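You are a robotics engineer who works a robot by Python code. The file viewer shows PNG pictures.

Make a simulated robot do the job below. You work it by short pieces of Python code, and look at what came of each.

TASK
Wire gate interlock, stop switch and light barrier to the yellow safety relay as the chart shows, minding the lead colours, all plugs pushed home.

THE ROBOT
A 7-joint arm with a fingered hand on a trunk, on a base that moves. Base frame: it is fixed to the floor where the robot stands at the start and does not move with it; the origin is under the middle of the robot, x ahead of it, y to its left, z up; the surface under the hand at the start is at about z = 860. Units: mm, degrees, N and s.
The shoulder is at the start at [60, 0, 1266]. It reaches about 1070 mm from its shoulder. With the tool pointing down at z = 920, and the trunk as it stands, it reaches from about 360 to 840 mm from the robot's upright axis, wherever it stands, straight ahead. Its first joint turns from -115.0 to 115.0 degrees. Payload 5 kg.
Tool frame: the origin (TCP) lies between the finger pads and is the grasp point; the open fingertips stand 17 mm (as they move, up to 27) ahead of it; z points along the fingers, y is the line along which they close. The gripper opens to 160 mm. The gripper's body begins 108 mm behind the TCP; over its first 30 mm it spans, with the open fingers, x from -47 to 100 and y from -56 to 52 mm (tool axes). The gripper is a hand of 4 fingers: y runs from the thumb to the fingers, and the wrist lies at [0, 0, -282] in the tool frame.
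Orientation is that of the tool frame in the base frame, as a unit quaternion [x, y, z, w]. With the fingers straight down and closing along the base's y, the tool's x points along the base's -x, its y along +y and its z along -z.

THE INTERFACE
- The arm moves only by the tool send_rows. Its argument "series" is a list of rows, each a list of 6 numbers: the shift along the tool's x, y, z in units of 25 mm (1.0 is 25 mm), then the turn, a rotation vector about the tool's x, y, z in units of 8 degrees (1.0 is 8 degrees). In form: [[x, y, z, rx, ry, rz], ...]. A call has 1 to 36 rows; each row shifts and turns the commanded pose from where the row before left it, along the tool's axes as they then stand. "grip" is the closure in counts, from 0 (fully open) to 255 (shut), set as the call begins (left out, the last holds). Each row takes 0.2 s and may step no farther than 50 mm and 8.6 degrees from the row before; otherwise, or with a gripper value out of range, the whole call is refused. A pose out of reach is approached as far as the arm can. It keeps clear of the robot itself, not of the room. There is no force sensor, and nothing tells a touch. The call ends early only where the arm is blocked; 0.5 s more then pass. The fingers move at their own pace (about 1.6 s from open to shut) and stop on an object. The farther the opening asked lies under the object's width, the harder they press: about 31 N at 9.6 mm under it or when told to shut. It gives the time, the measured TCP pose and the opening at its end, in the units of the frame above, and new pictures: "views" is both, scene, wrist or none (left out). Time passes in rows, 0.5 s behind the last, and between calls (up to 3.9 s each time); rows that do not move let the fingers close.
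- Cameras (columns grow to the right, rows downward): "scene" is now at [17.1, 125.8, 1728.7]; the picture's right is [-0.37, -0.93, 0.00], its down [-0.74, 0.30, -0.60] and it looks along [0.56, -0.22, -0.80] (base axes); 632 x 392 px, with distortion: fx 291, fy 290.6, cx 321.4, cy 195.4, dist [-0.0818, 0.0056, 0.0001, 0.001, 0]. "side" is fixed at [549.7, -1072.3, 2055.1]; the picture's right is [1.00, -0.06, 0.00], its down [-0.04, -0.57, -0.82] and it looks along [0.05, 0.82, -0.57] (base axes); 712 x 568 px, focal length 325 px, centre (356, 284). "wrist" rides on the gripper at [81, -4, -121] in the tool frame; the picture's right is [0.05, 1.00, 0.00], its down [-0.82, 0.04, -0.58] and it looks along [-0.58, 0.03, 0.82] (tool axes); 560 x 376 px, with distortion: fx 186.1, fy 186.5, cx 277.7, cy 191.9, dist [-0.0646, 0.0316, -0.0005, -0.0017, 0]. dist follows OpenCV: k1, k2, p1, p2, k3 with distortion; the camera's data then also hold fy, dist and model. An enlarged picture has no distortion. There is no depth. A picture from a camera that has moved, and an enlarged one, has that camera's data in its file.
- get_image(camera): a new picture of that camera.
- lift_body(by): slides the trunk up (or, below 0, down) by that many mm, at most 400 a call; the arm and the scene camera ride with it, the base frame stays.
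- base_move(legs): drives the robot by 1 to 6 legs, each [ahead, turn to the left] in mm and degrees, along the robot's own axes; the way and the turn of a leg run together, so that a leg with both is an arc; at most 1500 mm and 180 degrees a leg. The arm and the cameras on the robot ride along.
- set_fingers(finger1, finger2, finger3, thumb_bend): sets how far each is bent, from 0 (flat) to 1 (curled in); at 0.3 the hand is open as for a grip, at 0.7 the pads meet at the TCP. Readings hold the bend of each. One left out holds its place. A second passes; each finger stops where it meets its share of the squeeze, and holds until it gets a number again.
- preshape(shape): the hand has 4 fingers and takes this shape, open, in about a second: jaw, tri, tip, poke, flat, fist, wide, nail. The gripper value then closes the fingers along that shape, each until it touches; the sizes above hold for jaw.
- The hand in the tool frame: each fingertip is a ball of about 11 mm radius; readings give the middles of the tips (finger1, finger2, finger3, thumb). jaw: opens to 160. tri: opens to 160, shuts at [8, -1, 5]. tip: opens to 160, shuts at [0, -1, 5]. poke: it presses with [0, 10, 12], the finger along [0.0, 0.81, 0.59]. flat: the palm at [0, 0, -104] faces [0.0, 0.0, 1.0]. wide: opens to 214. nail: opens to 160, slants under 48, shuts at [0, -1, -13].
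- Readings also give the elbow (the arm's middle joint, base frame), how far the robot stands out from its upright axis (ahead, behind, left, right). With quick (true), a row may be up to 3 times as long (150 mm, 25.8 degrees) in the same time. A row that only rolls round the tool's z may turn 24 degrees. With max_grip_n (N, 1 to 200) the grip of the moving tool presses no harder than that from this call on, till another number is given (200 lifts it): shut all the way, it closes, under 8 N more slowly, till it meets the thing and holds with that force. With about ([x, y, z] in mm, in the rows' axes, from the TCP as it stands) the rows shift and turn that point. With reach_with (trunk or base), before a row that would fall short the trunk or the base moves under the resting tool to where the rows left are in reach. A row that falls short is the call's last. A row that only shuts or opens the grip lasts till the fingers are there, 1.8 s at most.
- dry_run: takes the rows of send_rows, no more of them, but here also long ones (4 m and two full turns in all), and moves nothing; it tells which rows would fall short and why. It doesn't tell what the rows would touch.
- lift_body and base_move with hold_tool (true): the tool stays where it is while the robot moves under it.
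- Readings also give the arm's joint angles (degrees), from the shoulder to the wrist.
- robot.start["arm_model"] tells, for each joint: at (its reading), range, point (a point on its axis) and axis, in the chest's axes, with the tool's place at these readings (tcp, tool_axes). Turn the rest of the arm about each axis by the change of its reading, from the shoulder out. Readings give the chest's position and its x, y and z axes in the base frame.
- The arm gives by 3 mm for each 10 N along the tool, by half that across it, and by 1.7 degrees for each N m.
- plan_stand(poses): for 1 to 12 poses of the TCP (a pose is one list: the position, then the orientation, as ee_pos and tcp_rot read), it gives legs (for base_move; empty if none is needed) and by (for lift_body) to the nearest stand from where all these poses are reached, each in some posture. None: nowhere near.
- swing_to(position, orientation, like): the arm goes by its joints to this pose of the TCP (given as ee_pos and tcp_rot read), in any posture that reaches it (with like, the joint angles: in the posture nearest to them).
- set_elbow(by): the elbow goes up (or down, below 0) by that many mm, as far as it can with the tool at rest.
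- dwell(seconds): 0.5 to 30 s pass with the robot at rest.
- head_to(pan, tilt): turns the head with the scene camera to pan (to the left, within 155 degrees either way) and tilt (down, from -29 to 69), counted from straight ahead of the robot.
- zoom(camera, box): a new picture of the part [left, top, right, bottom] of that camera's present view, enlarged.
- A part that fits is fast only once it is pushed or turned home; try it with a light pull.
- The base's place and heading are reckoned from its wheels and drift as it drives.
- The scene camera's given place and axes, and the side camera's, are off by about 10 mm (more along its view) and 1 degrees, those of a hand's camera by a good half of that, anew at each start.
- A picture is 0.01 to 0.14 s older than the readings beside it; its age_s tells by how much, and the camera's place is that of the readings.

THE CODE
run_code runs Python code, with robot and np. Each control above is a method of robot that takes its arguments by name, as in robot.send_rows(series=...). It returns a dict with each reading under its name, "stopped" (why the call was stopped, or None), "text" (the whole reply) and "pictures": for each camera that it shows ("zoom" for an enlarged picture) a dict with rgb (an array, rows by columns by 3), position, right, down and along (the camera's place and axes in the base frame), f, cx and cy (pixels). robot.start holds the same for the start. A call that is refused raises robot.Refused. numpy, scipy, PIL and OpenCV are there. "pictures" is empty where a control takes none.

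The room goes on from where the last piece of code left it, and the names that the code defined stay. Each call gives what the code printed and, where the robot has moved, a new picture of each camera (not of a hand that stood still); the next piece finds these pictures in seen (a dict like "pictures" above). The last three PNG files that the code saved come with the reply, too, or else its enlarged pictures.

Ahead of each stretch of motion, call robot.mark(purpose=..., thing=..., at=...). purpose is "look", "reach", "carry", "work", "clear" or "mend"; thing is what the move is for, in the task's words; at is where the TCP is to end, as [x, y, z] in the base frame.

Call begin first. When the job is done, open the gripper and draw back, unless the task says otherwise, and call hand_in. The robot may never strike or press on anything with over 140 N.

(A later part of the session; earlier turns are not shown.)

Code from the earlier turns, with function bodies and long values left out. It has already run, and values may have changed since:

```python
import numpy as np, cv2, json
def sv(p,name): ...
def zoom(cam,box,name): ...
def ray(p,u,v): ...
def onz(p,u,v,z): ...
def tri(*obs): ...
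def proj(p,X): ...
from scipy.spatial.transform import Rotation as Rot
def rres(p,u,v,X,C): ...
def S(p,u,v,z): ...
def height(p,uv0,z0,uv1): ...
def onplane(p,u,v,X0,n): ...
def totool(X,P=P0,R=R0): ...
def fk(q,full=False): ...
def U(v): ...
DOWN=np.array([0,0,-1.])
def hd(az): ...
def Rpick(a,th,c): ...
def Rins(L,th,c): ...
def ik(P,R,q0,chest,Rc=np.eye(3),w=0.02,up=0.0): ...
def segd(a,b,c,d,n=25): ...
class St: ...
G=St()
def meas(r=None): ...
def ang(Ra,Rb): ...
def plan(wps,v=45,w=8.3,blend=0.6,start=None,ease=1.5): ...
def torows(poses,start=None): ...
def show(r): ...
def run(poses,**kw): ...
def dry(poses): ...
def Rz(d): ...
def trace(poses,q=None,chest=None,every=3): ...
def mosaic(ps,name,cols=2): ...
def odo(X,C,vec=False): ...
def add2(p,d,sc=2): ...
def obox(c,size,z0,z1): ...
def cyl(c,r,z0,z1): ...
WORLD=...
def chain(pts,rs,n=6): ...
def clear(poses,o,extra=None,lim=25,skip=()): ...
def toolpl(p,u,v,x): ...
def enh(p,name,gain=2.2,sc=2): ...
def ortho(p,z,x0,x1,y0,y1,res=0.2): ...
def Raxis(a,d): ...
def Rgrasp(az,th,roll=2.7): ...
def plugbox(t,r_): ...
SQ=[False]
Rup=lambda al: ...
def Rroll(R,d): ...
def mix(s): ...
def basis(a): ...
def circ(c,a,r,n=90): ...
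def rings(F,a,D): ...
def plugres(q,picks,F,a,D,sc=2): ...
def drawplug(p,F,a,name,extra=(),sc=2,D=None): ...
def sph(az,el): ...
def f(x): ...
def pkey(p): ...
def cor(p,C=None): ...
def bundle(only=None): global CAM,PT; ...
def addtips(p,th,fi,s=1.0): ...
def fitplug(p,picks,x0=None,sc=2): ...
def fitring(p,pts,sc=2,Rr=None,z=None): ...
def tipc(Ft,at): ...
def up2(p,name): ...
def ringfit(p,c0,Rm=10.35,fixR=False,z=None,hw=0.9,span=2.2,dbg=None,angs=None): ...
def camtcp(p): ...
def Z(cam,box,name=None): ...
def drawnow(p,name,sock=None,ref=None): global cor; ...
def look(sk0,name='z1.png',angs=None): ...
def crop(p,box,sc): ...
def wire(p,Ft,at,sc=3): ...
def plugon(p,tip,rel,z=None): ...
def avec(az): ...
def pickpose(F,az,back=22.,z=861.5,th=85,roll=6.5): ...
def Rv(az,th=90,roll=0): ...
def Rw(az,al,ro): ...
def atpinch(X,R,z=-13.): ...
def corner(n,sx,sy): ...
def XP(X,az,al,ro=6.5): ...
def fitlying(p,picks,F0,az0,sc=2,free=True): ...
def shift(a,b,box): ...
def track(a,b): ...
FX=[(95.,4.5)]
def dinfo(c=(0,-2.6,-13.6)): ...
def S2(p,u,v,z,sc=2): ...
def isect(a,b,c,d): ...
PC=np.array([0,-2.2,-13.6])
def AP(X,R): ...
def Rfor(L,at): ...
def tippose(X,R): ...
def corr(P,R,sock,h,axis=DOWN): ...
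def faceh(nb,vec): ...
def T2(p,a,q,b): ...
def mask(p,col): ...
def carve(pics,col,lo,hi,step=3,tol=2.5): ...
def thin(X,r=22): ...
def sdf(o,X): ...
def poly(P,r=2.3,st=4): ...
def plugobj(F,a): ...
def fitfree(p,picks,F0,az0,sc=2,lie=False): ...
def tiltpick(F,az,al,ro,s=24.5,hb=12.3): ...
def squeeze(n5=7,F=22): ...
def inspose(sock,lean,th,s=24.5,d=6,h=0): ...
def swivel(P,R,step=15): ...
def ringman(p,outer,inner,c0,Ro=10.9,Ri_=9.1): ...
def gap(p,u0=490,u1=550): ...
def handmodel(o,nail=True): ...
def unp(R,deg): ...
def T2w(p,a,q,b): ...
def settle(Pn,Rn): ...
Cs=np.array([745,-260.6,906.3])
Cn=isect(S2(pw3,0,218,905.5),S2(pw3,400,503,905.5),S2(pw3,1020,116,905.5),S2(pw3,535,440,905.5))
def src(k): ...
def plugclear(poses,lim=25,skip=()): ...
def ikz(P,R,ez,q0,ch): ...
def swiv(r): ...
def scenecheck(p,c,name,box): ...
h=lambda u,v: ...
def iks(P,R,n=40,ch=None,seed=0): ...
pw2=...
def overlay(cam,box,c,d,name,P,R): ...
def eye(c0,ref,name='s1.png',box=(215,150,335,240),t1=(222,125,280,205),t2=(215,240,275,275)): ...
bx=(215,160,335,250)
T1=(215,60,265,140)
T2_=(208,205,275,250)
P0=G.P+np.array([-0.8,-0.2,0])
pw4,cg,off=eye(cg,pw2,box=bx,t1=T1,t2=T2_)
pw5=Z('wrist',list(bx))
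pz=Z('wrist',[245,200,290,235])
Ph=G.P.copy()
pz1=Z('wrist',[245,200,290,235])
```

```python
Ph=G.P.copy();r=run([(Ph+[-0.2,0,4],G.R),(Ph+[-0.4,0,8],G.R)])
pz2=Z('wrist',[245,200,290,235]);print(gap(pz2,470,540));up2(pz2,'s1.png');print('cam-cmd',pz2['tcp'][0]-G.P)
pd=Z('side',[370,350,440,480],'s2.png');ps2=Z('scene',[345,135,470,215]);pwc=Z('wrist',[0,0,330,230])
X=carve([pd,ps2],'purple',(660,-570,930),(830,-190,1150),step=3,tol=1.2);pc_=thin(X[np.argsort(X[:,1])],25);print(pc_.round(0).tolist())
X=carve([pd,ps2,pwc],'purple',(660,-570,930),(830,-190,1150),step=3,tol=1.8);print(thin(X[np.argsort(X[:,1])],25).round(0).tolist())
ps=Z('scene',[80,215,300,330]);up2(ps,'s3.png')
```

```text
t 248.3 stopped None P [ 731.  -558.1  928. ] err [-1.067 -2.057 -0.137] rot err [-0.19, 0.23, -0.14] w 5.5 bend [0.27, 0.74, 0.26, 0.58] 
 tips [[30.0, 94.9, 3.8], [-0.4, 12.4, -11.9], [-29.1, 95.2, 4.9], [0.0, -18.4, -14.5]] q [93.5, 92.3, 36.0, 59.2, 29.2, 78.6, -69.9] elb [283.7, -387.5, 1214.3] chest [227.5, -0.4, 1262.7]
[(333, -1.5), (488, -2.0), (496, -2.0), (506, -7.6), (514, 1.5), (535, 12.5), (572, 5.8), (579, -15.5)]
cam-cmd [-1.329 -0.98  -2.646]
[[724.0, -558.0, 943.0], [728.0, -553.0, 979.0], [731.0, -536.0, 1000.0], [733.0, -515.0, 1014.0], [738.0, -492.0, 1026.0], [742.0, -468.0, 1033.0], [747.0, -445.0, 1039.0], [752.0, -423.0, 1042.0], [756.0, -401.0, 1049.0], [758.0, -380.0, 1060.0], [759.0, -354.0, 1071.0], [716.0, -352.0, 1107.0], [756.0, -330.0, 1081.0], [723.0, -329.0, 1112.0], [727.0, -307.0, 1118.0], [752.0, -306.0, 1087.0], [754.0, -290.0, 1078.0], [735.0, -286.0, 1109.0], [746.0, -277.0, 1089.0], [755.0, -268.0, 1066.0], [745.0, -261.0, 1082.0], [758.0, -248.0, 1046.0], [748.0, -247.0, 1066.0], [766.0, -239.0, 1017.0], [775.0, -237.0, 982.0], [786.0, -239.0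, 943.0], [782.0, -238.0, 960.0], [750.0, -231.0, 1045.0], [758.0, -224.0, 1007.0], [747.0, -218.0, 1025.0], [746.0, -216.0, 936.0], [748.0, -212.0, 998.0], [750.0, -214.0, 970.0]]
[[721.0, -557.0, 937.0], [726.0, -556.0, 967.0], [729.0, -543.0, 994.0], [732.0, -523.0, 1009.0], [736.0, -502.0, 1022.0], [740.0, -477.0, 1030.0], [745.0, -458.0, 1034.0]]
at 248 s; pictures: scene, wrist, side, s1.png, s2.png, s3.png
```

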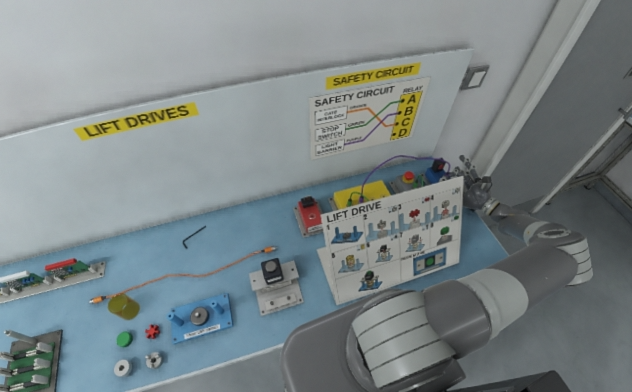

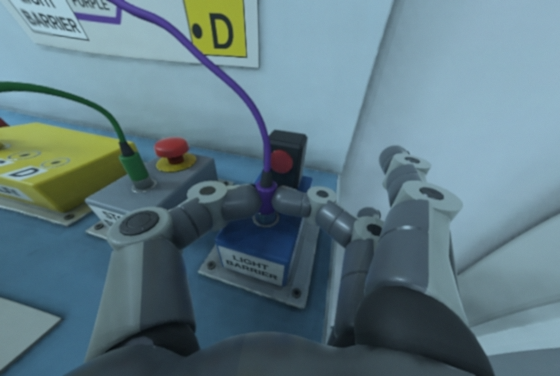

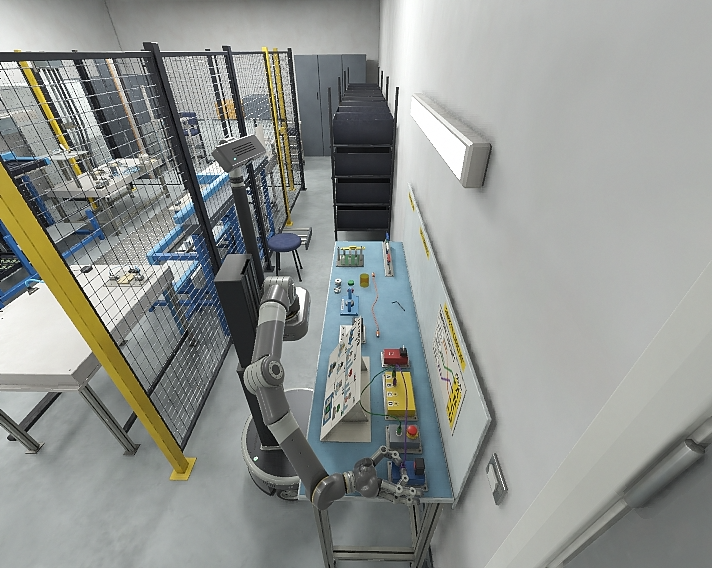

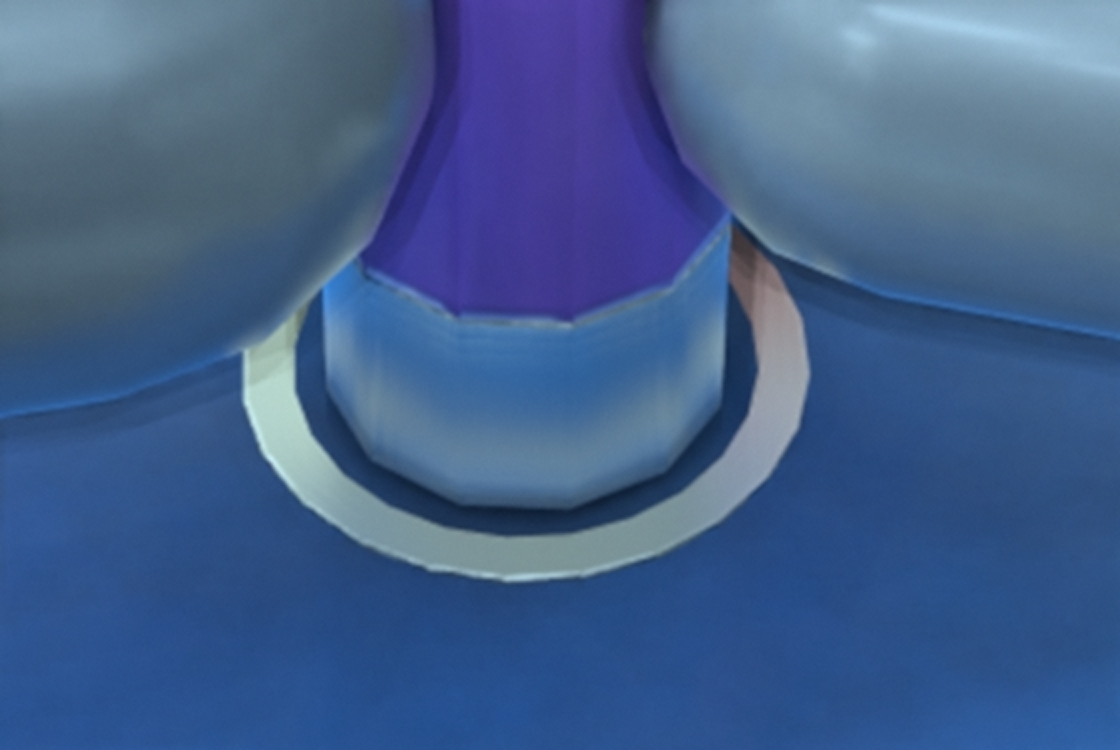

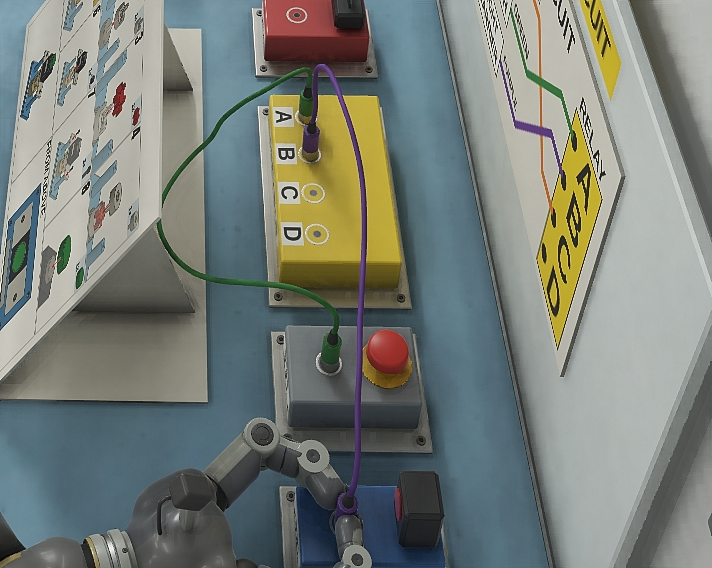

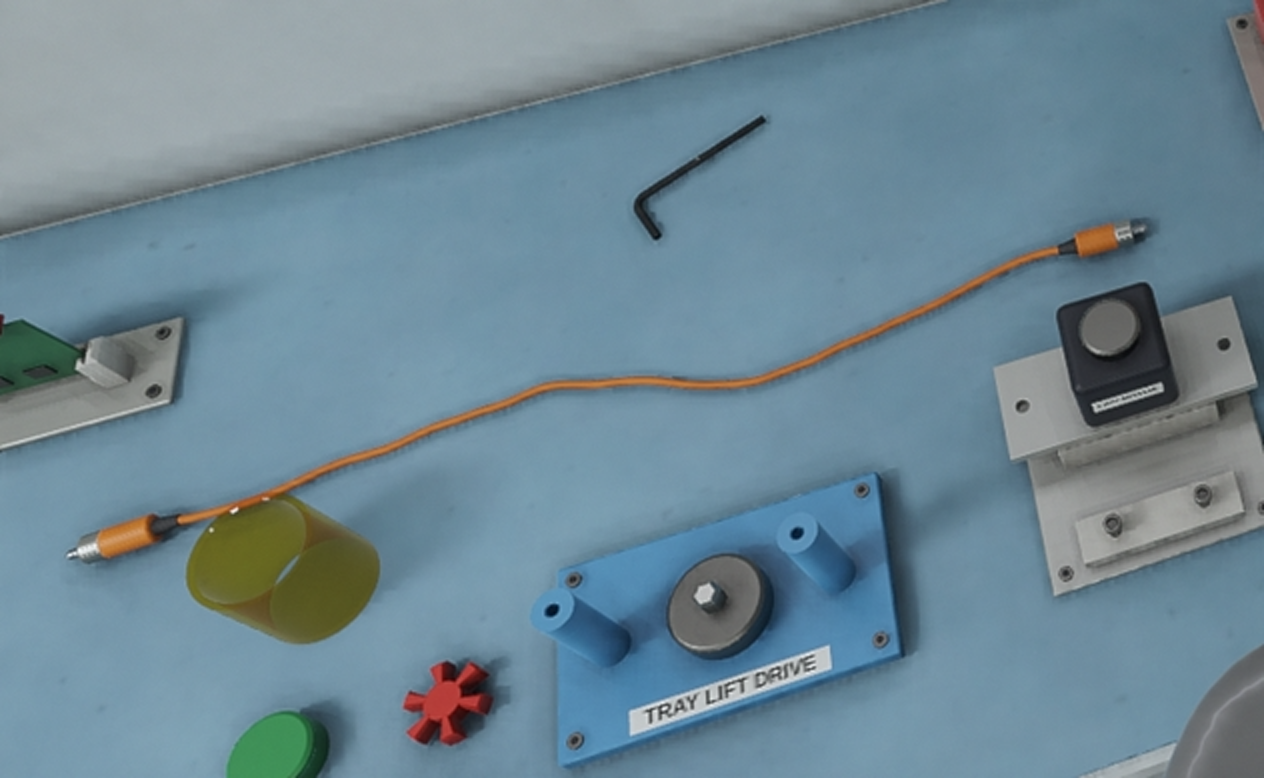

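```python
from scipy.optimize import minimize
import time
class Rod:
    def __init__(s,X,mark0,mark1,lg=130.,gj=1.,tw=None,N=None):
        s.X=np.array(X,float);s.l=None;s.m0=np.array(mark0,float);s.m1=np.array(mark1,float);s.lg=lg;s.gj=gj;s.th=tw;s.sph=None
    def hol(s,t):
        u=s.m0-t[0]*(s.m0@t[0]);u/=np.linalg.norm(u);ux,uy,uz=u
        T=t.tolist()
        for a,b in zip(T[:-1],T[1:]):
            k=(ux*b[0]+uy*b[1]+uz*b[2])/(1+a[0]*b[0]+a[1]*b[1]+a[2]*b[2]);ux-=k*(a[0]+b[0]);uy-=k*(a[1]+b[1]);uz-=k*(a[2]+b[2])
        u=np.array([ux,uy,uz]);return np.arctan2(np.cross(u,s.m1)@t[-1],u@s.m1)
    def E(s,x):
        X=s.X.copy();X[2:-2]=x.reshape(-1,3);e=np.diff(X,axis=0);n=np.linalg.norm(e,axis=1);t=e/n[:,None];l=s.l;L=l*len(e)
        ks=0.02;E=.5*ks*((n-l)**2).sum();ge=(ks*(n-l))[:,None]*t
        c=np.clip((t[:-1]*t[1:]).sum(1),-.999,1);ph=np.arccos(c);E+=.5*(ph**2).sum()/l;f=-np.where(ph>1e-6,ph/np.maximum(np.sin(ph),1e-9),1)/l
        ge[:-1]+=(f/n[:-1])[:,None]*(t[1:]-c[:,None]*t[:-1]);ge[1:]+=(f/n[1:])[:,None]*(t[:-1]-c[:,None]*t[1:])
        th=s.hol(t);th+=2*np.pi*np.round((s.th-th)/(2*np.pi));s._th=th;E+=.5*s.gj*th**2/L;kb=2*np.cross(t[:-1],t[1:])/(1+c)[:,None];m=s.gj*th/L
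        ge[:-1]+=m*kb/(2*n[:-1,None]);ge[1:]+=m*kb/(2*n[1:,None])
        g=np.zeros_like(X);g[1:]+=ge;g[:-1]-=ge;w=l/s.lg**3;E+=w*(X[:,2]-950).sum();g[:,2]+=w
        d=np.minimum(X[:,2]-862,0);E+=.5*.002*(d**2).sum();g[:,2]+=.002*d
        if s.sph is not None:
            for fr in(0,.5):
                Y=X[:-1]*(1-fr)+X[1:]*fr;D=Y[:,None]-s.sph[None,:,:3];dn=np.linalg.norm(D,axis=2);pen=np.minimum(dn-s.sph[None,:,3]-2.3,0)
                E+=.5*3e-4*(pen**2).sum();gy=3e-4*((pen/dn)[...,None]*D).sum(1);g[:-1]+=gy*(1-fr);g[1:]+=gy*fr
        return E*1e3,g[2:-2].ravel()*1e3
    def relax(s,it=1500,rounds=3):
        for k in range(rounds):
            r=minimize(s.E,s.X[2:-2].ravel(),jac=True,method='L-BFGS-B',options=dict(maxiter=it,maxcor=30,ftol=1e-13,gtol=1e-6));s.E(r.x);s.X[2:-2]=r.x.reshape(-1,3);s.th=s._th
            if r.nit<it: break
        return r.fun
def mkrod(pts,L,az0,az1,lg,gj,tw,N=27):
    pts=np.array(pts,float);l=L/(N-3);cs=np.r_[0,np.cumsum(np.linalg.norm(np.diff(pts,axis=0),axis=1))];u=np.linspace(0,cs[-1],N-2)
    X=np.stack([np.interp(u,cs,pts[:,k]) for k in range(3)],1);X=np.vstack([X[0]-[0,0,l],X,X[-1]-[0,0,l]]);r=Rod(X,avec(az0),avec(az1),lg,gj,np.radians(tw));r.l=l;return r
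PUR=[(748,-217,953),(749,-214,975),(748,-213,998),(748,-219,1025),(750,-231,1045),(752,-250,1062),(754,-275,1076),(755,-305,1084),(757,-330,1081),(759,-354,1071),(758,-380,1060),(756,-401,1049),(752,-423,1042),(747,-445,1038),(742,-468,1033),(738,-492,1026),(733,-515,1014),(731,-536,1000),(727,-553,979),(721,-558,953)]
GRN=[(751,-173,953),(751,-172,965),(748,-168,985),(725,-178,992),(695,-200,985),(673,-213,976),(660,-221,966),(642,-232,948),(622,-246,937),(608,-290,930),(616,-347,932),(642,-379,960),(674,-401,985),(712,-421,996),(729,-424,977),(733,-428,953)]
ln=lambda p:np.linalg.norm(np.diff(np.array(p,float),axis=0),axis=1).sum();print(ln(PUR),ln(GRN))
def dev(r,pts):
    P_=poly(r.X[1:-1],st=2)[1];return np.sqrt(np.mean([np.linalg.norm(P_-p,axis=1).min()**2 for p in np.array(pts,float)]))
t0=time.time()
for lg in(90,110,130,160):
  for tw in(265,):
    r_=mkrod(PUR,500,-81,193.6,lg,1.,tw);E=r_.relax();print('pur',lg,tw,'th %.0f'%np.degrees(r_.th),'E %.2f'%E,'dev %.1f'%dev(r_,PUR),r_.X[[5,9,13,17,21]].round(0).tolist())
    r_=mkrod(GRN,510,-81,-133,lg,1.,232);E=r_.relax();print('grn',lg,'th %.0f'%np.degrees(r_.th),'E %.2f'%E,'dev %.1f'%dev(r_,GRN),r_.X[[5,9,13,17,21]].round(0).tolist())
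print(time.time()-t0)
```

```text
486.99582312540355 491.37467727012415
pur 90 265 th 85 E 61.03 dev 81.9 [[721.0, -282.0, 961.0], [719.0, -338.0, 900.0], [765.0, -401.0, 887.0], [796.0, -453.0, 941.0], [766.0, -509.0, 990.0]]
grn 90 th 52 E 55.16 dev 48.0 [[681.0, -154.0, 971.0], [633.0, -170.0, 906.0], [637.0, -241.0, 867.0], [668.0, -309.0, 901.0], [701.0, -362.0, 960.0]]
pur 110 265 th 156 E 56.71 dev 74.4 [[767.0, -279.0, 994.0], [804.0, -350.0, 971.0], [840.0, -423.0, 957.0], [840.0, -501.0, 981.0], [780.0, -550.0, 1002.0]]
grn 110 th 112 E 57.57 dev 34.6 [[692.0, -152.0, 1001.0], [617.0, -169.0, 974.0], [599.0, -243.0, 945.0], [635.0, -316.0, 961.0], [688.0, -376.0, 990.0]]
pur 130 265 th 238 E 47.79 dev 30.5 [[744.0, -243.0, 1031.0], [737.0, -306.0, 1083.0], [734.0, -387.0, 1099.0], [732.0, -469.0, 1083.0], [725.0, -532.0, 1031.0]]
grn 130 th 192 E 49.36 dev 87.8 [[734.0, -171.0, 1036.0], [689.0, -203.0, 1098.0], [656.0, -277.0, 1113.0], [667.0, -354.0, 1083.0], [706.0, -406.0, 1029.0]]
pur 160 265 th 238 E 37.47 dev 31.0 [[744.0, -244.0, 1031.0], [739.0, -307.0, 1084.0], [735.0, -388.0, 1101.0], [730.0, -468.0, 1084.0], [725.0, -531.0, 1031.0]]
grn 160 th 201 E 37.03 dev 90.5 [[757.0, -183.0, 1037.0], [756.0, -225.0, 1110.0], [742.0, -300.0, 1141.0], [728.0, -376.0, 1110.0], [727.0, -418.0, 1037.0]]
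27.040311813354492
at 248 s; pictures: none, as the robot has not moved
```

```python
def relax(s,it=150,rounds=30):
    for k in range(rounds):
        r=minimize(s.E,s.X[2:-2].ravel(),jac=True,method='L-BFGS-B',options=dict(maxiter=it,maxcor=20,ftol=1e-12,gtol=1e-5));s.E(r.x);s.X[2:-2]=r.x.reshape(-1,3);s.th=s._th
        if r.nit<it: break
    return r.fun
Rod.relax=relax
def rotchord(pts,deg):
    p=np.array(pts,float);a=U(p[-1]-p[0]);w=np.sin(np.linspace(0,np.pi,len(p)))**.3
    return np.array([p[0]+Rot.from_rotvec(a*np.radians(deg)*k).apply(x-p[0]) for x,k in zip(p,w)])
FR=rotchord(PUR,80);print(FR[8])
t0=time.time()
for lg in(100,107,114,121):
    r_=mkrod(GRN,495,-81,-133,lg,.8,150,N=23);E=r_.relax();print('grn',lg,'th %.0f'%np.degrees(r_.th),'E %.2f'%E,'dev %.1f'%dev(r_,GRN),r_.X[[4,8,11,14,18]].round(0).tolist())
    for nm,pp in(('up',PUR),('front',FR)):
        r_=mkrod(pp,492,-81,193.6,lg,.8,220,N=23);E=r_.relax();print('  pur',nm,'th %.0f'%np.degrees(r_.th),'E %.2f'%E,'dev %.1f'%dev(r_,PUR),r_.X[[4,8,11,14,18]].round(0).tolist())
print(time.time()-t0)
```

```text
[ 617.125 -318.925  994.436]
grn 100 th 100 E 57.69 dev 33.8 [[693.0, -156.0, 986.0], [619.0, -181.0, 935.0], [612.0, -247.0, 909.0], [640.0, -311.0, 930.0], [693.0, -379.0, 978.0]]
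  pur up th 192 E 59.82 dev 68.3 [[770.0, -263.0, 1001.0], [818.0, -348.0, 997.0], [844.0, -417.0, 995.0], [838.0, -488.0, 1009.0], [767.0, -550.0, 1007.0]]
  pur front th 140 E 56.26 dev 89.5 [[690.0, -229.0, 987.0], [631.0, -287.0, 941.0], [639.0, -355.0, 918.0], [670.0, -418.0, 937.0], [706.0, -498.0, 981.0]]
grn 107 th 129 E 56.79 dev 32.2 [[699.0, -158.0, 998.0], [613.0, -184.0, 972.0], [598.0, -251.0, 950.0], [627.0, -317.0, 961.0], [691.0, -386.0, 989.0]]
  pur up th 209 E 56.75 dev 57.6 [[768.0, -257.0, 1008.0], [813.0, -342.0, 1022.0], [835.0, -412.0, 1026.0], [825.0, -484.0, 1035.0], [759.0, -548.0, 1013.0]]
  pur front th 170 E 55.04 dev 86.3 [[696.0, -226.0, 999.0], [626.0, -285.0, 977.0], [625.0, -355.0, 958.0], [654.0, -422.0, 969.0], [699.0, -505.0, 992.0]]
grn 114 th 155 E 54.40 dev 45.7 [[707.0, -162.0, 1009.0], [618.0, -190.0, 1013.0], [595.0, -257.0, 998.0], [623.0, -325.0, 998.0], [693.0, -394.0, 1000.0]]
  pur up th 231 E 53.30 dev 33.3 [[758.0, -247.0, 1019.0], [783.0, -329.0, 1064.0], [793.0, -401.0, 1076.0], [783.0, -473.0, 1072.0], [741.0, -543.0, 1021.0]]
  pur front th 201 E 52.37 dev 78.8 [[707.0, -227.0, 1010.0], [636.0, -289.0, 1020.0], [626.0, -360.0, 1010.0], [651.0, -429.0, 1009.0], [699.0, -514.0, 1004.0]]
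grn 121 th 172 E 51.09 dev 61.5 [[715.0, -165.0, 1015.0], [630.0, -197.0, 1044.0], [604.0, -264.0, 1036.0], [628.0, -332.0, 1028.0], [696.0, -400.0, 1008.0]]
  pur up th 237 E 48.66 dev 26.2 [[748.0, -241.0, 1022.0], [750.0, -319.0, 1080.0], [750.0, -391.0, 1093.0], [745.0, -463.0, 1082.0], [729.0, -538.0, 1023.0]]
  pur front th 219 E 48.80 dev 67.7 [[717.0, -229.0, 1017.0], [656.0, -295.0, 1050.0], [643.0, -367.0, 1048.0], [661.0, -437.0, 1040.0], [703.0, -521.0, 1012.0]]
47.21497678756714
at 248 s; pictures: none, as the robot has not moved
```

```python
WORLD['plugP']=plugobj(np.array([721,-558.2,906.3]),DOWN);B_=np.array([721,-558.2,906.3])
SQ[0]=True;FX[0]=(94.5,4.5);print('C')
for th in(58,61,64,67):
    for a in(-66,-70,-74,-78):
        print(th,a,end=' ');clear([inspose(Cs,a,th,s=24,d=4)],14,lim=14)
FX[0]=(103,0);print('pivot')
for az,al,ro in((225,28,11),(222,28,11),(222,31,11),(219,31,11),(222,31,14)):
    print(az,al,ro,end=' ');clear([AP(Cn+avec(41)*s+[0,0,11],Rw(az,al,ro)) for s in(4,-3)],14,lim=14)
SQ[0]=False;print('nudge')
TH=np.array([0,-24.,-14.3])
def nudgepose(az,al,ro,X): 
    R=Rw(az,al,ro);return (np.array(X,float)-R@TH,R)
for az,al,ro in((200,8,0),(210,8,0),(220,8,0),(220,15,0),(230,15,-3)):
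    print(az,al,ro,end=' ');clear([nudgepose(az,al,ro,[689,130,876])],24,lim=14)
H=handmodel(24);print({k:[(np.round(c,1).tolist(),round(r,1)) for c,r in v[:3]] for k,v in H.items()})
```

```text
C
58 -66 [(('f3', 'relay'), (3.9, 0)), (('block', 'estop'), (11.7, 0)), (('thumb', 'relay'), (13.6, 0)), (('f2', 'relay'), (13.8, 0))]
58 -70 [(('f3', 'relay'), (6.1, 0)), (('block', 'estop'), (10.4, 0)), (('thumb', 'relay'), (13.6, 0)), (('f2', 'relay'), (13.8, 0))]
58 -74 [(('f3', 'relay'), (7.8, 0)), (('block', 'estop'), (11.0, 0)), (('thumb', 'relay'), (13.6, 0)), (('f2', 'relay'), (13.8, 0))]
58 -78 [(('f3', 'relay'), (8.5, 0)), (('palm', 'gcab'), (10.8, 0)), (('block', 'estop'), (11.0, 0)), (('thumb', 'relay'), (13.6, 0)), (('f2', 'relay'), (13.8, 0))]
61 -66 [(('f3', 'relay'), (3.1, 0)), (('block', 'estop'), (5.1, 0)), (('thumb', 'relay'), (13.6, 0)), (('f2', 'relay'), (13.8, 0))]
61 -70 [(('block', 'estop'), (5.0, 0)), (('f3', 'relay'), (5.5, 0)), (('thumb', 'relay'), (13.6, 0)), (('f2', 'relay'), (13.8, 0))]
61 -74 [(('block', 'estop'), (5.0, 0)), (('f3', 'relay'), (7.3, 0)), (('palm', 'gcab'), (11.5, 0)), (('thumb', 'relay'), (13.6, 0)), (('f2', 'relay'), (13.8, 0))]
61 -78 [(('block', 'estop'), (5.0, 0)), (('palm', 'gcab'), (6.8, 0)), (('f3', 'relay'), (7.2, 0)), (('thumb', 'relay'), (13.6, 0)), (('f2', 'relay'), (13.8, 0)), (('block', 'plugG'), (13.9, 0))]
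64 -66 [(('block', 'estop'), (-2.8, 0)), (('f3', 'relay'), (2.4, 0)), (('thumb', 'relay'), (13.5, 0)), (('f2', 'relay'), (13.9, 0))]
64 -70 [(('block', 'estop'), (-3.1, 0)), (('f3', 'relay'), (4.8, 0)), (('thumb', 'relay'), (13.5, 0)), (('f2', 'relay'), (13.9, 0))]
64 -74 [(('block', 'estop'), (-3.1, 0)), (('f3', 'relay'), (6.8, 0)), (('palm', 'gcab'), (8.5, 0)), (('thumb', 'relay'), (13.5, 0)), (('f2', 'relay'), (13.9, 0))]
64 -78 [(('block', 'estop'), (-3.1, 0)), (('palm', 'gcab'), (3.3, 0)), (('f3', 'relay'), (5.9, 0)), (('block', 'plugG'), (11.5, 0)), (('wrist', 'gcab'), (13.3, 0)), (('thumb', 'relay'), (13.5, 0)), (('f2', 'relay'), (13.9, 0))]
67 -66 [(('block', 'estop'), (-4.2, 0)), (('f3', 'relay'), (1.7, 0)), (('palm', 'estop'), (9.1, 0)), (('block', 'greybox'), (12.3, 0)), (('thumb', 'relay'), (13.5, 0)), (('f2', 'relay'), (13.9, 0))]
67 -70 [(('block', 'estop'), (-8.4, 0)), (('f3', 'relay'), (4.2, 0)), (('palm', 'estop'), (8.0, 0)), (('block', 'greybox'), (10.7, 0)), (('palm', 'gcab'), (12.7, 0)), (('thumb', 'relay'), (13.5, 0)), (('f2', 'relay'), (13.9, 0))]
67 -74 [(('block', 'estop'), (-7.5, 0)), (('f3', 'relay'), (5.7, 0)), (('palm', 'gcab'), (6.2, 0)), (('palm', 'estop'), (8.1, 0)), (('block', 'greybox'), (9.6, 0)), (('thumb', 'relay'), (13.5, 0)), (('f2', 'relay'), (13.9, 0))]
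67 -78 [(('block', 'estop'), (-7.3, 0)), (('palm', 'gcab'), (0.7, 0)), (('f3', 'relay'), (4.3, 0)), (('palm', 'estop'), (7.9, 0)), (('block', 'greybox'), (9.0, 0)), (('wrist', 'gcab'), (9.5, 0)), (('block', 'plugG'), (11.3, 0)), (('palm', 'plugG'), (13.1, 0)), (('thumb', 'relay'), (13.5, 0)), (('f2', 'relay'), (13.9, 0))]
pivot
225 28 11 [(('thumb', 'redbox'), (0.4, 0)), (('f1', 'key'), (5.5, 0)), (('f3', 'plugA'), (5.7, 1)), (('f2', 'redbox'), (6.8, 0)), (('f3', 'gcab'), (9.8, 1)), (('f1', 'relay'), (10.0, 1))]
222 28 11 [(('thumb', 'redbox'), (-0.1, 0)), (('f3', 'plugA'), (0.1, 1)), (('f3', 'gcab'), (4.2, 1)), (('f1', 'relay'), (5.3, 1)), (('f2', 'redbox'), (7.2, 0)), (('f1', 'key'), (8.4, 0))]
222 31 11 [(('thumb', 'redbox'), (-0.1, 0)), (('f3', 'plugA'), (0.5, 1)), (('f1', 'relay'), (3.9, 1)), (('f3', 'gcab'), (4.2, 1)), (('f1', 'key'), (5.7, 0)), (('f2', 'redbox'), (7.3, 0))]
219 31 11 [(('f3', 'plugA'), (-5.0, 1)), (('f3', 'gcab'), (-1.4, 1)), (('thumb', 'redbox'), (-0.5, 0)), (('f1', 'relay'), (-0.4, 1)), (('f1', 'key'), (7.5, 0)), (('f2', 'redbox'), (7.7, 0))]
222 31 14 [(('thumb', 'redbox'), (-0.8, 0)), (('f3', 'plugA'), (1.9, 1)), (('f3', 'gcab'), (3.8, 1)), (('f1', 'relay'), (6.5, 1)), (('f1', 'key'), (6.6, 0)), (('f2', 'redbox'), (8.0, 0))]
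nudge
200 8 0 [(('f1', 'table'), (0.5, 0)), (('f2', 'table'), (1.8, 0)), (('thumb', 'table'), (1.8, 0)), (('thumb', 'o1'), (2.5, 0)), (('f1', 'redbox'), (3.6, 0)), (('f3', 'redbox'), (5.5, 0)), (('f3', 'table'), (8.9, 0)), (('f2', 'o1'), (11.1, 0)), (('thumb', 'o1rel'), (11.4, 0))]
210 8 0 [(('f3', 'redbox'), (-12.3, 0)), (('f1', 'table'), (0.5, 0)), (('f2', 'table'), (1.8, 0)), (('thumb', 'table'), (1.8, 0)), (('thumb', 'o1'), (2.6, 0)), (('f2', 'o1'), (7.7, 0)), (('f3', 'table'), (8.9, 0)), (('thumb', 'o1rel'), (12.1, 0))]
220 8 0 [(('f3', 'redbox'), (-0.3, 0)), (('f1', 'table'), (0.5, 0)), (('f2', 'table'), (1.8, 0)), (('thumb', 'table'), (1.8, 0)), (('thumb', 'o1'), (2.6, 0)), (('f2', 'o1'), (5.1, 0)), (('f3', 'table'), (8.9, 0)), (('thumb', 'o1rel'), (12.2, 0))]
220 15 0 [(('f1', 'table'), (-3.1, 0)), (('f3', 'redbox'), (0.2, 0)), (('f2', 'table'), (1.6, 0)), (('thumb', 'table'), (1.6, 0)), (('thumb', 'o1'), (2.6, 0)), (('f2', 'o1'), (5.2, 0)), (('thumb', 'o1rel'), (12.2, 0)), (('f3', 'table'), (12.5, 0))]
230 15 -3 [(('f1', 'table'), (-10.8, 0)), (('f2', 'table'), (-0.4, 0)), (('thumb', 'table'), (1.2, 0)), (('thumb', 'o1'), (2.7, 0)), (('f2', 'o1'), (3.0, 0)), (('f3', 'table'), (4.7, 0)), (('thumb', 'o1rel'), (12.3, 0))]
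{'f2': [([0.0, 22.5, -12.5], np.float64(11.0)), ([0.0, 27.7, -14.8], np.float64(11.4)), ([0.0, 32.9, -17.1], np.float64(11.8))], 'thumb': [([0.0, -24.5, -14.0], np.float64(12.0)), ([0.0, -29.7, -16.2], np.float64(12.2)), ([0.0, -34.9, -18.4], np.float64(12.4))], 'f1': [([30.0, 124.0, -14.0], np.float64(11.5)), ([30.0, 121.2, -18.8], np.float64(11.7)), ([30.0, 118.4, -23.6], np.float64(11.9))], 'f3': [([-30.0, 124.0, -14.0], np.float64(11.5)), ([-30.0, 121.2, -18.8], np.float64(11.7)), ([-30.0, 118.4, -23.6], np.float64(11.9))], 'palm': [([0.0, -8.0, -138.0], 48), ([0.0, 0.0, -138.0], 48), ([0.0, 5.0, -138.0], 48)], 'block': [([-60.0, -14.0, -124.0], 5), ([-60.0, -14.0, -140.0], 5), ([-60.0, -14.0, -156.0], 5)], 'cam': [([97.0, -9.0, -120.0], 4), ([79.0, -9.0, -124.0], 4), ([101.0, -9.0, -145.0], 4)], 'wrist': [([0.0, 0.0, -170.0], np.float64(32.0)), ([0.0, 0.0, -185.0], np.float64(32.3)), ([0.0, 0.0, -200.0], np.float64(32.7))]}
at 248 s; pictures: none, as the robot has not moved
```

```python
SQ[0]=False;NT=np.array([0,-14.,-3.])
def nudgepose(az,al,ro,X): 
    R=Rw(az,al,ro);return (np.array(X,float)-R@NT,R)
Fo=np.array([709.5,110.5,867.5]);ao=avec(-94.5);Xn=Fo-ao*21+avec(175.5)*10.5+[0,0,1.]
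print(Xn,[(k,WORLD[k][1].round(0).tolist(),WORLD[k][2].tolist()) for k in('motor','flange','mplate')])
for az in(232,240,248,256):
  for al,ro in((10,2),(20,4),(30,6),(40,8)):
    print(az,al,ro,end=' ');clear([nudgepose(az,al,ro,Xn)],24,lim=14,skip=('o1rel',))
print([(np.round(c).tolist(),round(r,1)) for c,r in H['thumb'][::2]])
```

```text
[700.68  132.259 868.5  ] [('motor', [608.0, 139.0, 932.0], [28.0, 28.0, 36.0]), ('flange', [612.0, 143.0, 878.0], [28.5, 69.0, 18.2]), ('mplate', [584.0, 144.0, 864.0], [67.0, 63.0, 3.0])]
232 10 2 [(('thumb', 'o1'), (-1.1, 0)), (('f2', 'o1'), (2.6, 0)), (('thumb', 'table'), (5.3, 0)), (('f2', 'table'), (6.3, 0)), (('f1', 'table'), (7.9, 0)), (('thumb', 'motor'), (13.4, 0))]
232 20 4 [(('thumb', 'o1'), (-0.8, 0)), (('f2', 'o1'), (2.8, 0)), (('thumb', 'table'), (4.6, 0)), (('f2', 'table'), (6.7, 0)), (('f1', 'table'), (7.2, 0))]
232 30 6 [(('thumb', 'o1'), (-1.8, 0)), (('f2', 'o1'), (3.2, 0)), (('thumb', 'table'), (4.1, 0)), (('f1', 'table'), (6.5, 0)), (('f2', 'table'), (7.2, 0))]
232 40 8 [(('thumb', 'o1'), (-3.2, 0)), (('thumb', 'table'), (3.6, 0)), (('f2', 'o1'), (3.8, 0)), (('f1', 'table'), (6.0, 0)), (('f2', 'table'), (7.8, 0))]
240 10 2 [(('thumb', 'o1'), (-0.5, 0)), (('f2', 'o1'), (4.7, 0)), (('thumb', 'table'), (5.3, 0)), (('f2', 'table'), (6.3, 0)), (('thumb', 'motor'), (7.0, 0)), (('f1', 'table'), (7.9, 0)), (('thumb', 'flange'), (12.5, 0))]
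240 20 4 [(('thumb', 'o1'), (-0.4, 0)), (('thumb', 'table'), (4.6, 0)), (('f2', 'o1'), (4.8, 0)), (('f2', 'table'), (6.7, 0)), (('f1', 'table'), (7.2, 0)), (('thumb', 'motor'), (13.3, 0)), (('thumb', 'flange'), (13.4, 0))]
240 30 6 [(('thumb', 'o1'), (-0.6, 0)), (('thumb', 'table'), (4.1, 0)), (('f2', 'o1'), (5.1, 0)), (('f1', 'table'), (6.5, 0)), (('f2', 'table'), (7.2, 0)), (('thumb', 'mplate'), (13.7, 0)), (('thumb', 'flange'), (13.9, 0))]
240 40 8 [(('thumb', 'o1'), (-1.7, 0)), (('thumb', 'table'), (3.6, 0)), (('f2', 'o1'), (5.6, 0)), (('f1', 'table'), (6.0, 0)), (('f2', 'table'), (7.8, 0)), (('thumb', 'mplate'), (12.7, 0))]
248 10 2 [(('thumb', 'o1'), (0.0, 0)), (('thumb', 'motor'), (2.4, 0)), (('thumb', 'table'), (5.3, 0)), (('f2', 'table'), (6.3, 0)), (('f2', 'o1'), (6.7, 0)), (('f1', 'table'), (7.9, 0)), (('thumb', 'flange'), (9.4, 0))]
248 20 4 [(('thumb', 'o1'), (0.1, 0)), (('thumb', 'table'), (4.6, 0)), (('thumb', 'motor'), (5.5, 0)), (('f2', 'table'), (6.7, 0)), (('f2', 'o1'), (6.8, 0)), (('f1', 'table'), (7.2, 0)), (('thumb', 'flange'), (9.3, 0)), (('thumb', 'mplate'), (12.7, 0))]
248 30 6 [(('thumb', 'o1'), (0.3, 0)), (('thumb', 'table'), (4.1, 0)), (('f1', 'table'), (6.5, 0)), (('f2', 'o1'), (7.1, 0)), (('f2', 'table'), (7.2, 0)), (('thumb', 'flange'), (8.5, 0)), (('thumb', 'mplate'), (11.1, 0)), (('thumb', 'motor'), (11.5, 0))]
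248 40 8 [(('thumb', 'o1'), (-0.4, 0)), (('thumb', 'table'), (3.6, 0)), (('f1', 'table'), (6.0, 0)), (('thumb', 'flange'), (7.4, 0)), (('f2', 'o1'), (7.5, 0)), (('f2', 'table'), (7.8, 0)), (('thumb', 'mplate'), (9.4, 0))]
256 10 2 [(('thumb', 'motor'), (-0.9, 0)), (('thumb', 'o1'), (0.6, 0)), (('thumb', 'table'), (5.3, 0)), (('f2', 'table'), (6.3, 0)), (('thumb', 'flange'), (7.2, 0)), (('f1', 'table'), (7.9, 0)), (('f2', 'o1'), (8.3, 0)), (('thumb', 'mplate'), (13.1, 0))]
256 20 4 [(('thumb', 'motor'), (-0.7, 0)), (('thumb', 'o1'), (0.6, 0)), (('thumb', 'table'), (4.6, 0)), (('thumb', 'flange'), (6.1, 0)), (('f2', 'table'), (6.7, 0)), (('f1', 'table'), (7.2, 0)), (('f2', 'o1'), (8.4, 0)), (('thumb', 'mplate'), (11.3, 0))]
256 30 6 [(('thumb', 'o1'), (0.7, 0)), (('thumb', 'motor'), (3.2, 0)), (('thumb', 'flange'), (4.0, 0)), (('thumb', 'table'), (4.1, 0)), (('f1', 'table'), (6.5, 0)), (('f2', 'table'), (7.2, 0)), (('f2', 'o1'), (8.6, 0)), (('thumb', 'mplate'), (9.1, 0))]
256 40 8 [(('thumb', 'o1'), (0.7, 0)), (('thumb', 'flange'), (1.4, 0)), (('thumb', 'table'), (3.6, 0)), (('f1', 'table'), (6.0, 0)), (('thumb', 'mplate'), (6.9, 0)), (('f2', 'table'), (7.8, 0)), (('thumb', 'motor'), (8.3, 0)), (('f2', 'o1'), (8.9, 0))]
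[([0.0, -24.0, -14.0], np.float64(12.0)), ([0.0, -35.0, -18.0], np.float64(12.4)), ([0.0, -45.0, -23.0], np.float64(12.8)), ([0.0, -50.0, -25.0], np.float64(13.0)), ([0.0, -57.0, -40.0], np.float64(13.6)), ([0.0, -63.0, -55.0], np.float64(14.2)), ([0.0, -66.0, -63.0], np.float64(14.5)), ([0.0, -55.0, -80.0], np.float64(14.7)), ([0.0, -44.0, -97.0], np.float64(14.9)), ([-4.0, -16.0, -2.0], 1.5)]
at 248 s; pictures: none, as the robot has not moved
```

```python
SQ[0]=False;WORLD['pcab']=poly(PUR,3)
Pr=G.P+[0.2,0,-1.0];R0=G.R.copy();X0=Pr+R0@PC;Lb=avec(193.6);dP=pz2['tcp'][0]-Pr
Ph_,Rq=nudgepose(241,20,4,Xn+avec(175.5)*2.5);Ph_=Ph_+[2,1,2.5]
WA=[AP(X0+Lb*24+[0,0,10],unp(R0,4)),AP(X0+Lb*42+[0,-4,80],unp(R0,26)),XP([742,-535,1105],190,-28,2),XP([800,-440,1100],186,-12,3),XP([806,-345,1036],183,-6,4)]
WB=[XP([730,-326,1026],183,8,4),XP([655,-320,1030],186,22,4),XP([672,-270,1120],197,24,4),XP([712,-40,1110],228,22,4),(Ph_+[8,-22,95],Rq),(Ph_+[3,0,26],Rq)]
p17=plan(WA+WB,v=44,w=8.3,blend=0.55,ease=2.5);print(len(p17))
clear([(P+dP,R) for P,R in p17[:6]],24,lim=15);k=int(np.argmin([np.linalg.norm(P-WA[-1][0]) for P,R in p17]));print(k)
clear(p17[6:k+1],24,lim=30);clear(p17[k+1:],24,lim=30);q=trace(p17,every=3);dry(p17)
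def sph(P,R,o=24):
    H=handmodel(o);return np.array([np.r_[P+R@np.array(c,float),max(r,6)] for v in H.values() for c,r in v])
r_=mkrod(PUR,492,-81,193.6,119,.8,235,N=23);r_.relax()
t0=time.time()
for i in range(k-1,k+9):
    for fr in(0.33,0.66,1):
        P=p17[i-1][0]*(1-fr)+p17[i][0]*fr;r_.sph=sph(P,p17[i][1]);r_.relax(it=60,rounds=4)
    print(i,P.round(0),r_.X[[4,8,11,14,18]].round(0).tolist())
print(time.time()-t0)
```

```text
31
[(('thumb', 'plugP'), (4.6, 0)), (('f2', 'plugP'), (5.9, 0)), (('thumb', 'bluebox'), (14.1, 0)), (('f2', 'bluebox'), (14.2, 0))]
12
[(('thumb', 'pcab'), (17.6, 6)), (('cam', 'chart'), (21.4, 6)), (('f3', 'pcab'), (21.9, 6)), (('cam', 'wall'), (22.3, 6)), (('f2', 'pcab'), (26.3, 6))]
[(('thumb', 'pcab'), (-10.6, 0)), (('f2', 'pcab'), (-8.5, 0)), (('f3', 'pcab'), (-5.0, 0)), (('f1', 'pcab'), (-4.5, 1)), (('thumb', 'motor'), (14.5, 16)), (('palm', 'pcab'), (16.6, 1)), (('thumb', 'o1'), (17.8, 17)), (('thumb', 'o1rel'), (23.3, 17)), (('thumb', 'flange'), (24.9, 17)), (('f2', 'o1'), (25.5, 17)), (('f1', 'gcab'), (26.7, 2))]
0 [ 724. -558.  932.] [ 94.  91.  36.  61.  29.  78. -69.] e0.0 elb [ 280. -387. 1226.] card 245
3 [ 694. -568.  992.] [ 97.  71.  36.  76.  21.  61. -48.] e0.0 elb [ 262. -376. 1358.] card 187
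6 [ 729. -547. 1063.] [89. 52. 37. 83. -0. 49. -9.] e0.0 elb [ 318. -326. 1474.] card 153
9 [ 789. -464. 1088.] [ 72.  45.  37.  84. -34.  55.  34.] e0.0 elb [ 401. -272. 1517.] card 184
12 [ 798. -353. 1028.] [ 62.  45.  38.  94. -51.  55.  62.] e0.0 elb [ 449. -247. 1516.] card 192
15 [ 674. -323. 1019.] [ 59.  42.  36. 101. -62.  76.  61.] e0.0 elb [ 453. -231. 1528.] card 105
18 [ 673. -245. 1106.] [ 54.  31.  41. 107. -64.  87.  50.] e0.0 elb [ 441. -169. 1578.] card 73
21 [ 697. -116. 1101.] [ 45.  30.  49. 113. -64.  84.  54.] e0.0 elb [ 461. -129. 1586.] card 89
24 [ 713.    1. 1056.] [ 32.  37.  53. 115. -71.  82.  63.] e0.0 elb [ 519. -107. 1556.] card 109
27 [719.  97. 966.] [ 18.  51.  51. 112. -81.  79.  75.] e0.0 elb [ 599.  -71. 1485.] card 190
30 [715. 126. 895.] [ 13.  61.  48. 109. -87.  76.  82.] e0.0 elb [ 636.  -48. 1429.] card 213
31 every row is in reach
fingertips at the last pose, as now bent (base frame): [[811.0, 102.0, 887.0], [727.0, 123.0, 907.0], [783.0, 53.0, 907.0], [701.0, 139.0, 908.0]]
11 [ 805. -388. 1051.] [[749.0, -241.0, 1022.0], [754.0, -320.0, 1078.0], [757.0, -392.0, 1092.0], [751.0, -465.0, 1081.0], [731.0, -539.0, 1023.0]]
12 [ 798. -353. 1028.] [[750.0, -241.0, 1022.0], [755.0, -320.0, 1078.0], [756.0, -392.0, 1092.0], [750.0, -465.0, 1081.0], [730.0, -539.0, 1023.0]]
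13 [ 760. -336. 1017.] [[746.0, -240.0, 1022.0], [734.0, -317.0, 1080.0], [724.0, -389.0, 1092.0], [723.0, -461.0, 1081.0], [724.0, -539.0, 1023.0]]
14 [ 717. -328. 1015.] [[723.0, -237.0, 1018.0], [691.0, -312.0, 1070.0], [686.0, -384.0, 1085.0], [695.0, -456.0, 1076.0], [716.0, -533.0, 1021.0]]
15 [ 674. -323. 1019.] [[704.0, -240.0, 1005.0], [650.0, -313.0, 1038.0], [642.0, -383.0, 1061.0], [654.0, -455.0, 1060.0], [698.0, -529.0, 1015.0]]
16 [ 657. -305. 1050.] [[711.0, -234.0, 1013.0], [651.0, -303.0, 1040.0], [639.0, -375.0, 1044.0], [658.0, -446.0, 1045.0], [702.0, -528.0, 1016.0]]
17 [ 664. -282. 1087.] [[715.0, -230.0, 1016.0], [654.0, -297.0, 1047.0], [641.0, -369.0, 1046.0], [659.0, -440.0, 1040.0], [702.0, -523.0, 1013.0]]
18 [ 673. -245. 1106.] [[716.0, -229.0, 1017.0], [656.0, -295.0, 1049.0], [643.0, -367.0, 1047.0], [661.0, -438.0, 1040.0], [703.0, -522.0, 1012.0]]
19 [ 681. -202. 1105.] [[717.0, -229.0, 1017.0], [656.0, -295.0, 1050.0], [643.0, -367.0, 1048.0], [661.0, -438.0, 1040.0], [703.0, -521.0, 1012.0]]
20 [ 689. -159. 1103.] [[717.0, -229.0, 1017.0], [657.0, -295.0, 1051.0], [644.0, -367.0, 1048.0], [662.0, -438.0, 1040.0], [703.0, -522.0, 1012.0]]
16.07828712463379
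at 248 s; pictures: scene, wrist, side
```

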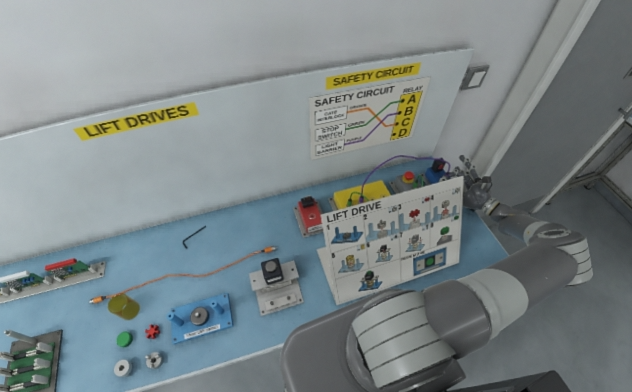

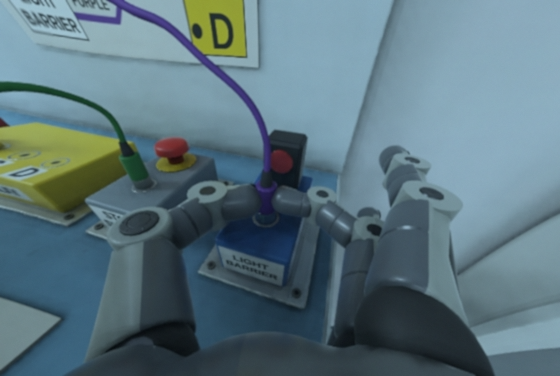

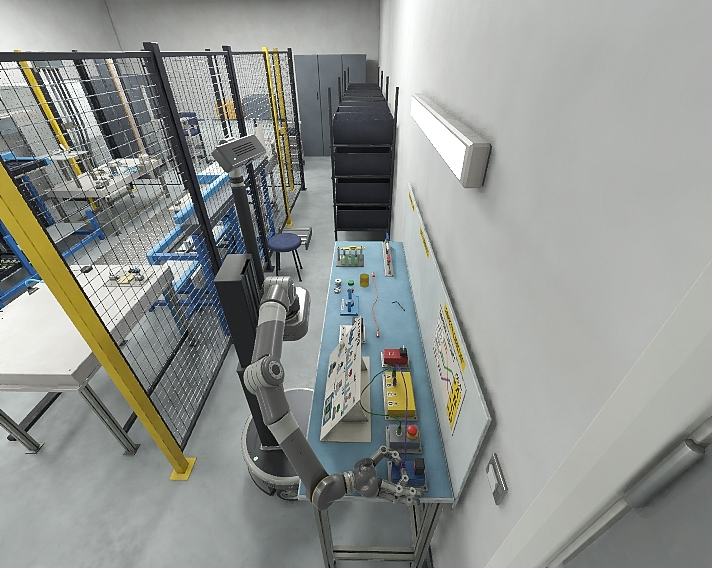

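```python
robot.mark(purpose='clear',thing='purple plug in the light barrier',at=[float(a) for a in WA[1][0]])
r=run([(Pr,R0)]*3,grip=217,max_grip_n=200)
if r['gripper_width']<19: r=robot.send_rows(series=[[0]*6],grip=217);G.last=r;show(r)
pd=Z('side',[370,350,440,480]);ps2=Z('scene',[345,135,470,215])
X=carve([pd,ps2],'purple',(600,-480,900),(900,-380,1150),step=4,tol=1.8);print(thin(X[np.argsort(X[:,1])],25).round(0).tolist())
if r['gripper_width']>19 and len(X) and np.median(X[:,0])<775 and np.median(X[:,2])>1020:
    robot.mark(purpose='reach',thing='purple lead, which arches over socket C',at=[float(a) for a in WA[-1][0]])
    pA=plan(WA,v=42,w=8.3,blend=0.55,ease=2.3)
    r=run(pA);swiv(r)
    pd=Z('side',[350,345,450,490],'s1.png')
```

```text
t 249.4 stopped None P [ 731.9 -557.9  928. ] err [-0.367 -1.857  0.863] rot err [-0.27, 0.14, -0.23] w 23.2 bend [0.12, 0.69, 0.13, 0.52] 
 tips [[30.1, 112.6, -4.8], [-0.5, 22.7, -12.3], [-30.0, 110.8, -4.5], [-0.1, -27.2, -13.9]] q [93.4, 92.3, 36.1, 59.0, 29.2, 78.6, -69.8] elb [286.3, -387.3, 1217.3] chest [227.4, -0.4, 1262.9]
[[743.0, -470.0, 1033.0], [748.0, -445.0, 1039.0], [752.0, -422.0, 1043.0], [757.0, -396.0, 1052.0], [758.0, -384.0, 1058.0]]
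t 252.8 stopped None P [ 806.6 -348.4 1019.7] err [-0.856 -1.574 -3.472] rot err [-0.16, -0.1, -0.12] w 24.2 bend [0.02, 0.7, 0.01, 0.54] 
 tips [[30.3, 123.7, -14.0], [0.8, 21.8, -11.6], [-29.3, 124.8, -14.5], [0.3, -25.0, -14.5]] q [25.6, 39.7, -11.3, 93.8, -0.6, 46.9, 32.3] elb [535.5, -128.6, 1536.3] chest [227.6, -0.2, 1262.9]
elbow [535.5, -128.6, 1536.3] forearm axis-card 249 (radius 45)
at 253 s; pictures: scene, wrist, side, s1.png
```

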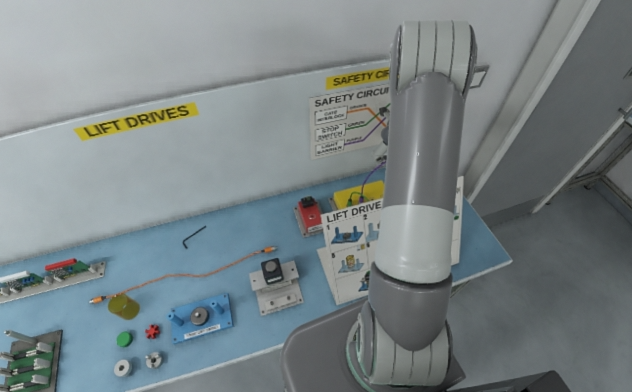

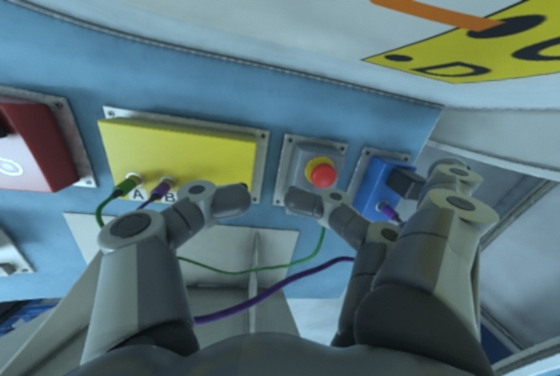

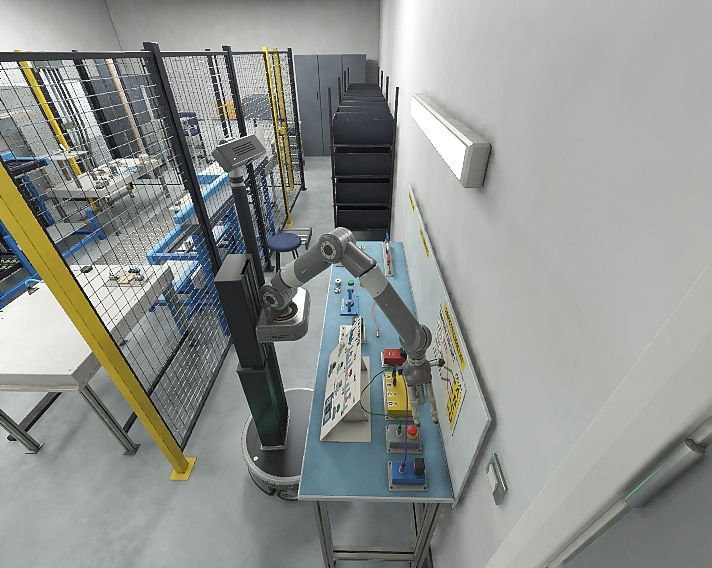

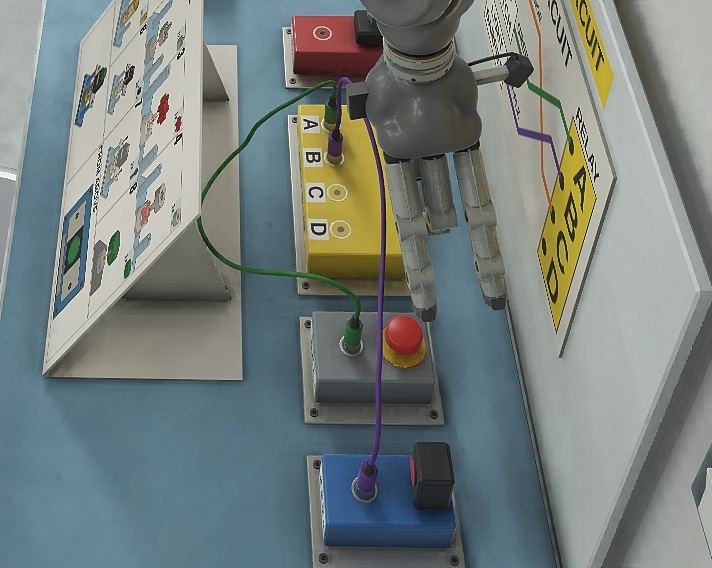

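```python
WB=[XP([735,-328,1026],183,8,4),XP([648,-322,1026],185,24,4),XP([664,-290,1100],193,25,4),XP([690,-190,1120],208,24,4)]
pB=plan(WB,v=24,w=6,blend=0.6,ease=2);print(len(pB));clear(pB,24,lim=30,skip=('pcab',))
robot.mark(purpose='work',thing='purple lead, laid to the front to free socket C',at=[float(a) for a in WB[1][0]])
r=run(pB);swiv(r)
pd=Z('side',[350,345,450,490],'s1.png')
```

```text
17
[(('cam', 'chart'), (18.1, 0)), (('cam', 'wall'), (18.9, 0)), (('f1', 'gcab'), (24.7, 6))]
t 256.7 stopped None P [ 684.5 -197.1 1107.2] err [-1.689 -3.005 -1.023] rot err [-0.1, 0.25, -0.43] w 23.9 bend [0.02, 0.7, 0.01, 0.55] 
 tips [[30.3, 123.7, -14.0], [0.2, 21.9, -10.4], [-29.3, 124.8, -14.5], [0.3, -25.0, -14.5]] q [-1.5, 25.3, -19.0, 108.8, -33.6, 73.9, 33.2] elb [486.2, -8.3, 1598.3] chest [225.3, -0.3, 1264.5]
elbow [486.2, -8.3, 1598.3] forearm axis-card 289 (radius 45)
at 257 s; pictures: scene, wrist, side, s1.png
```

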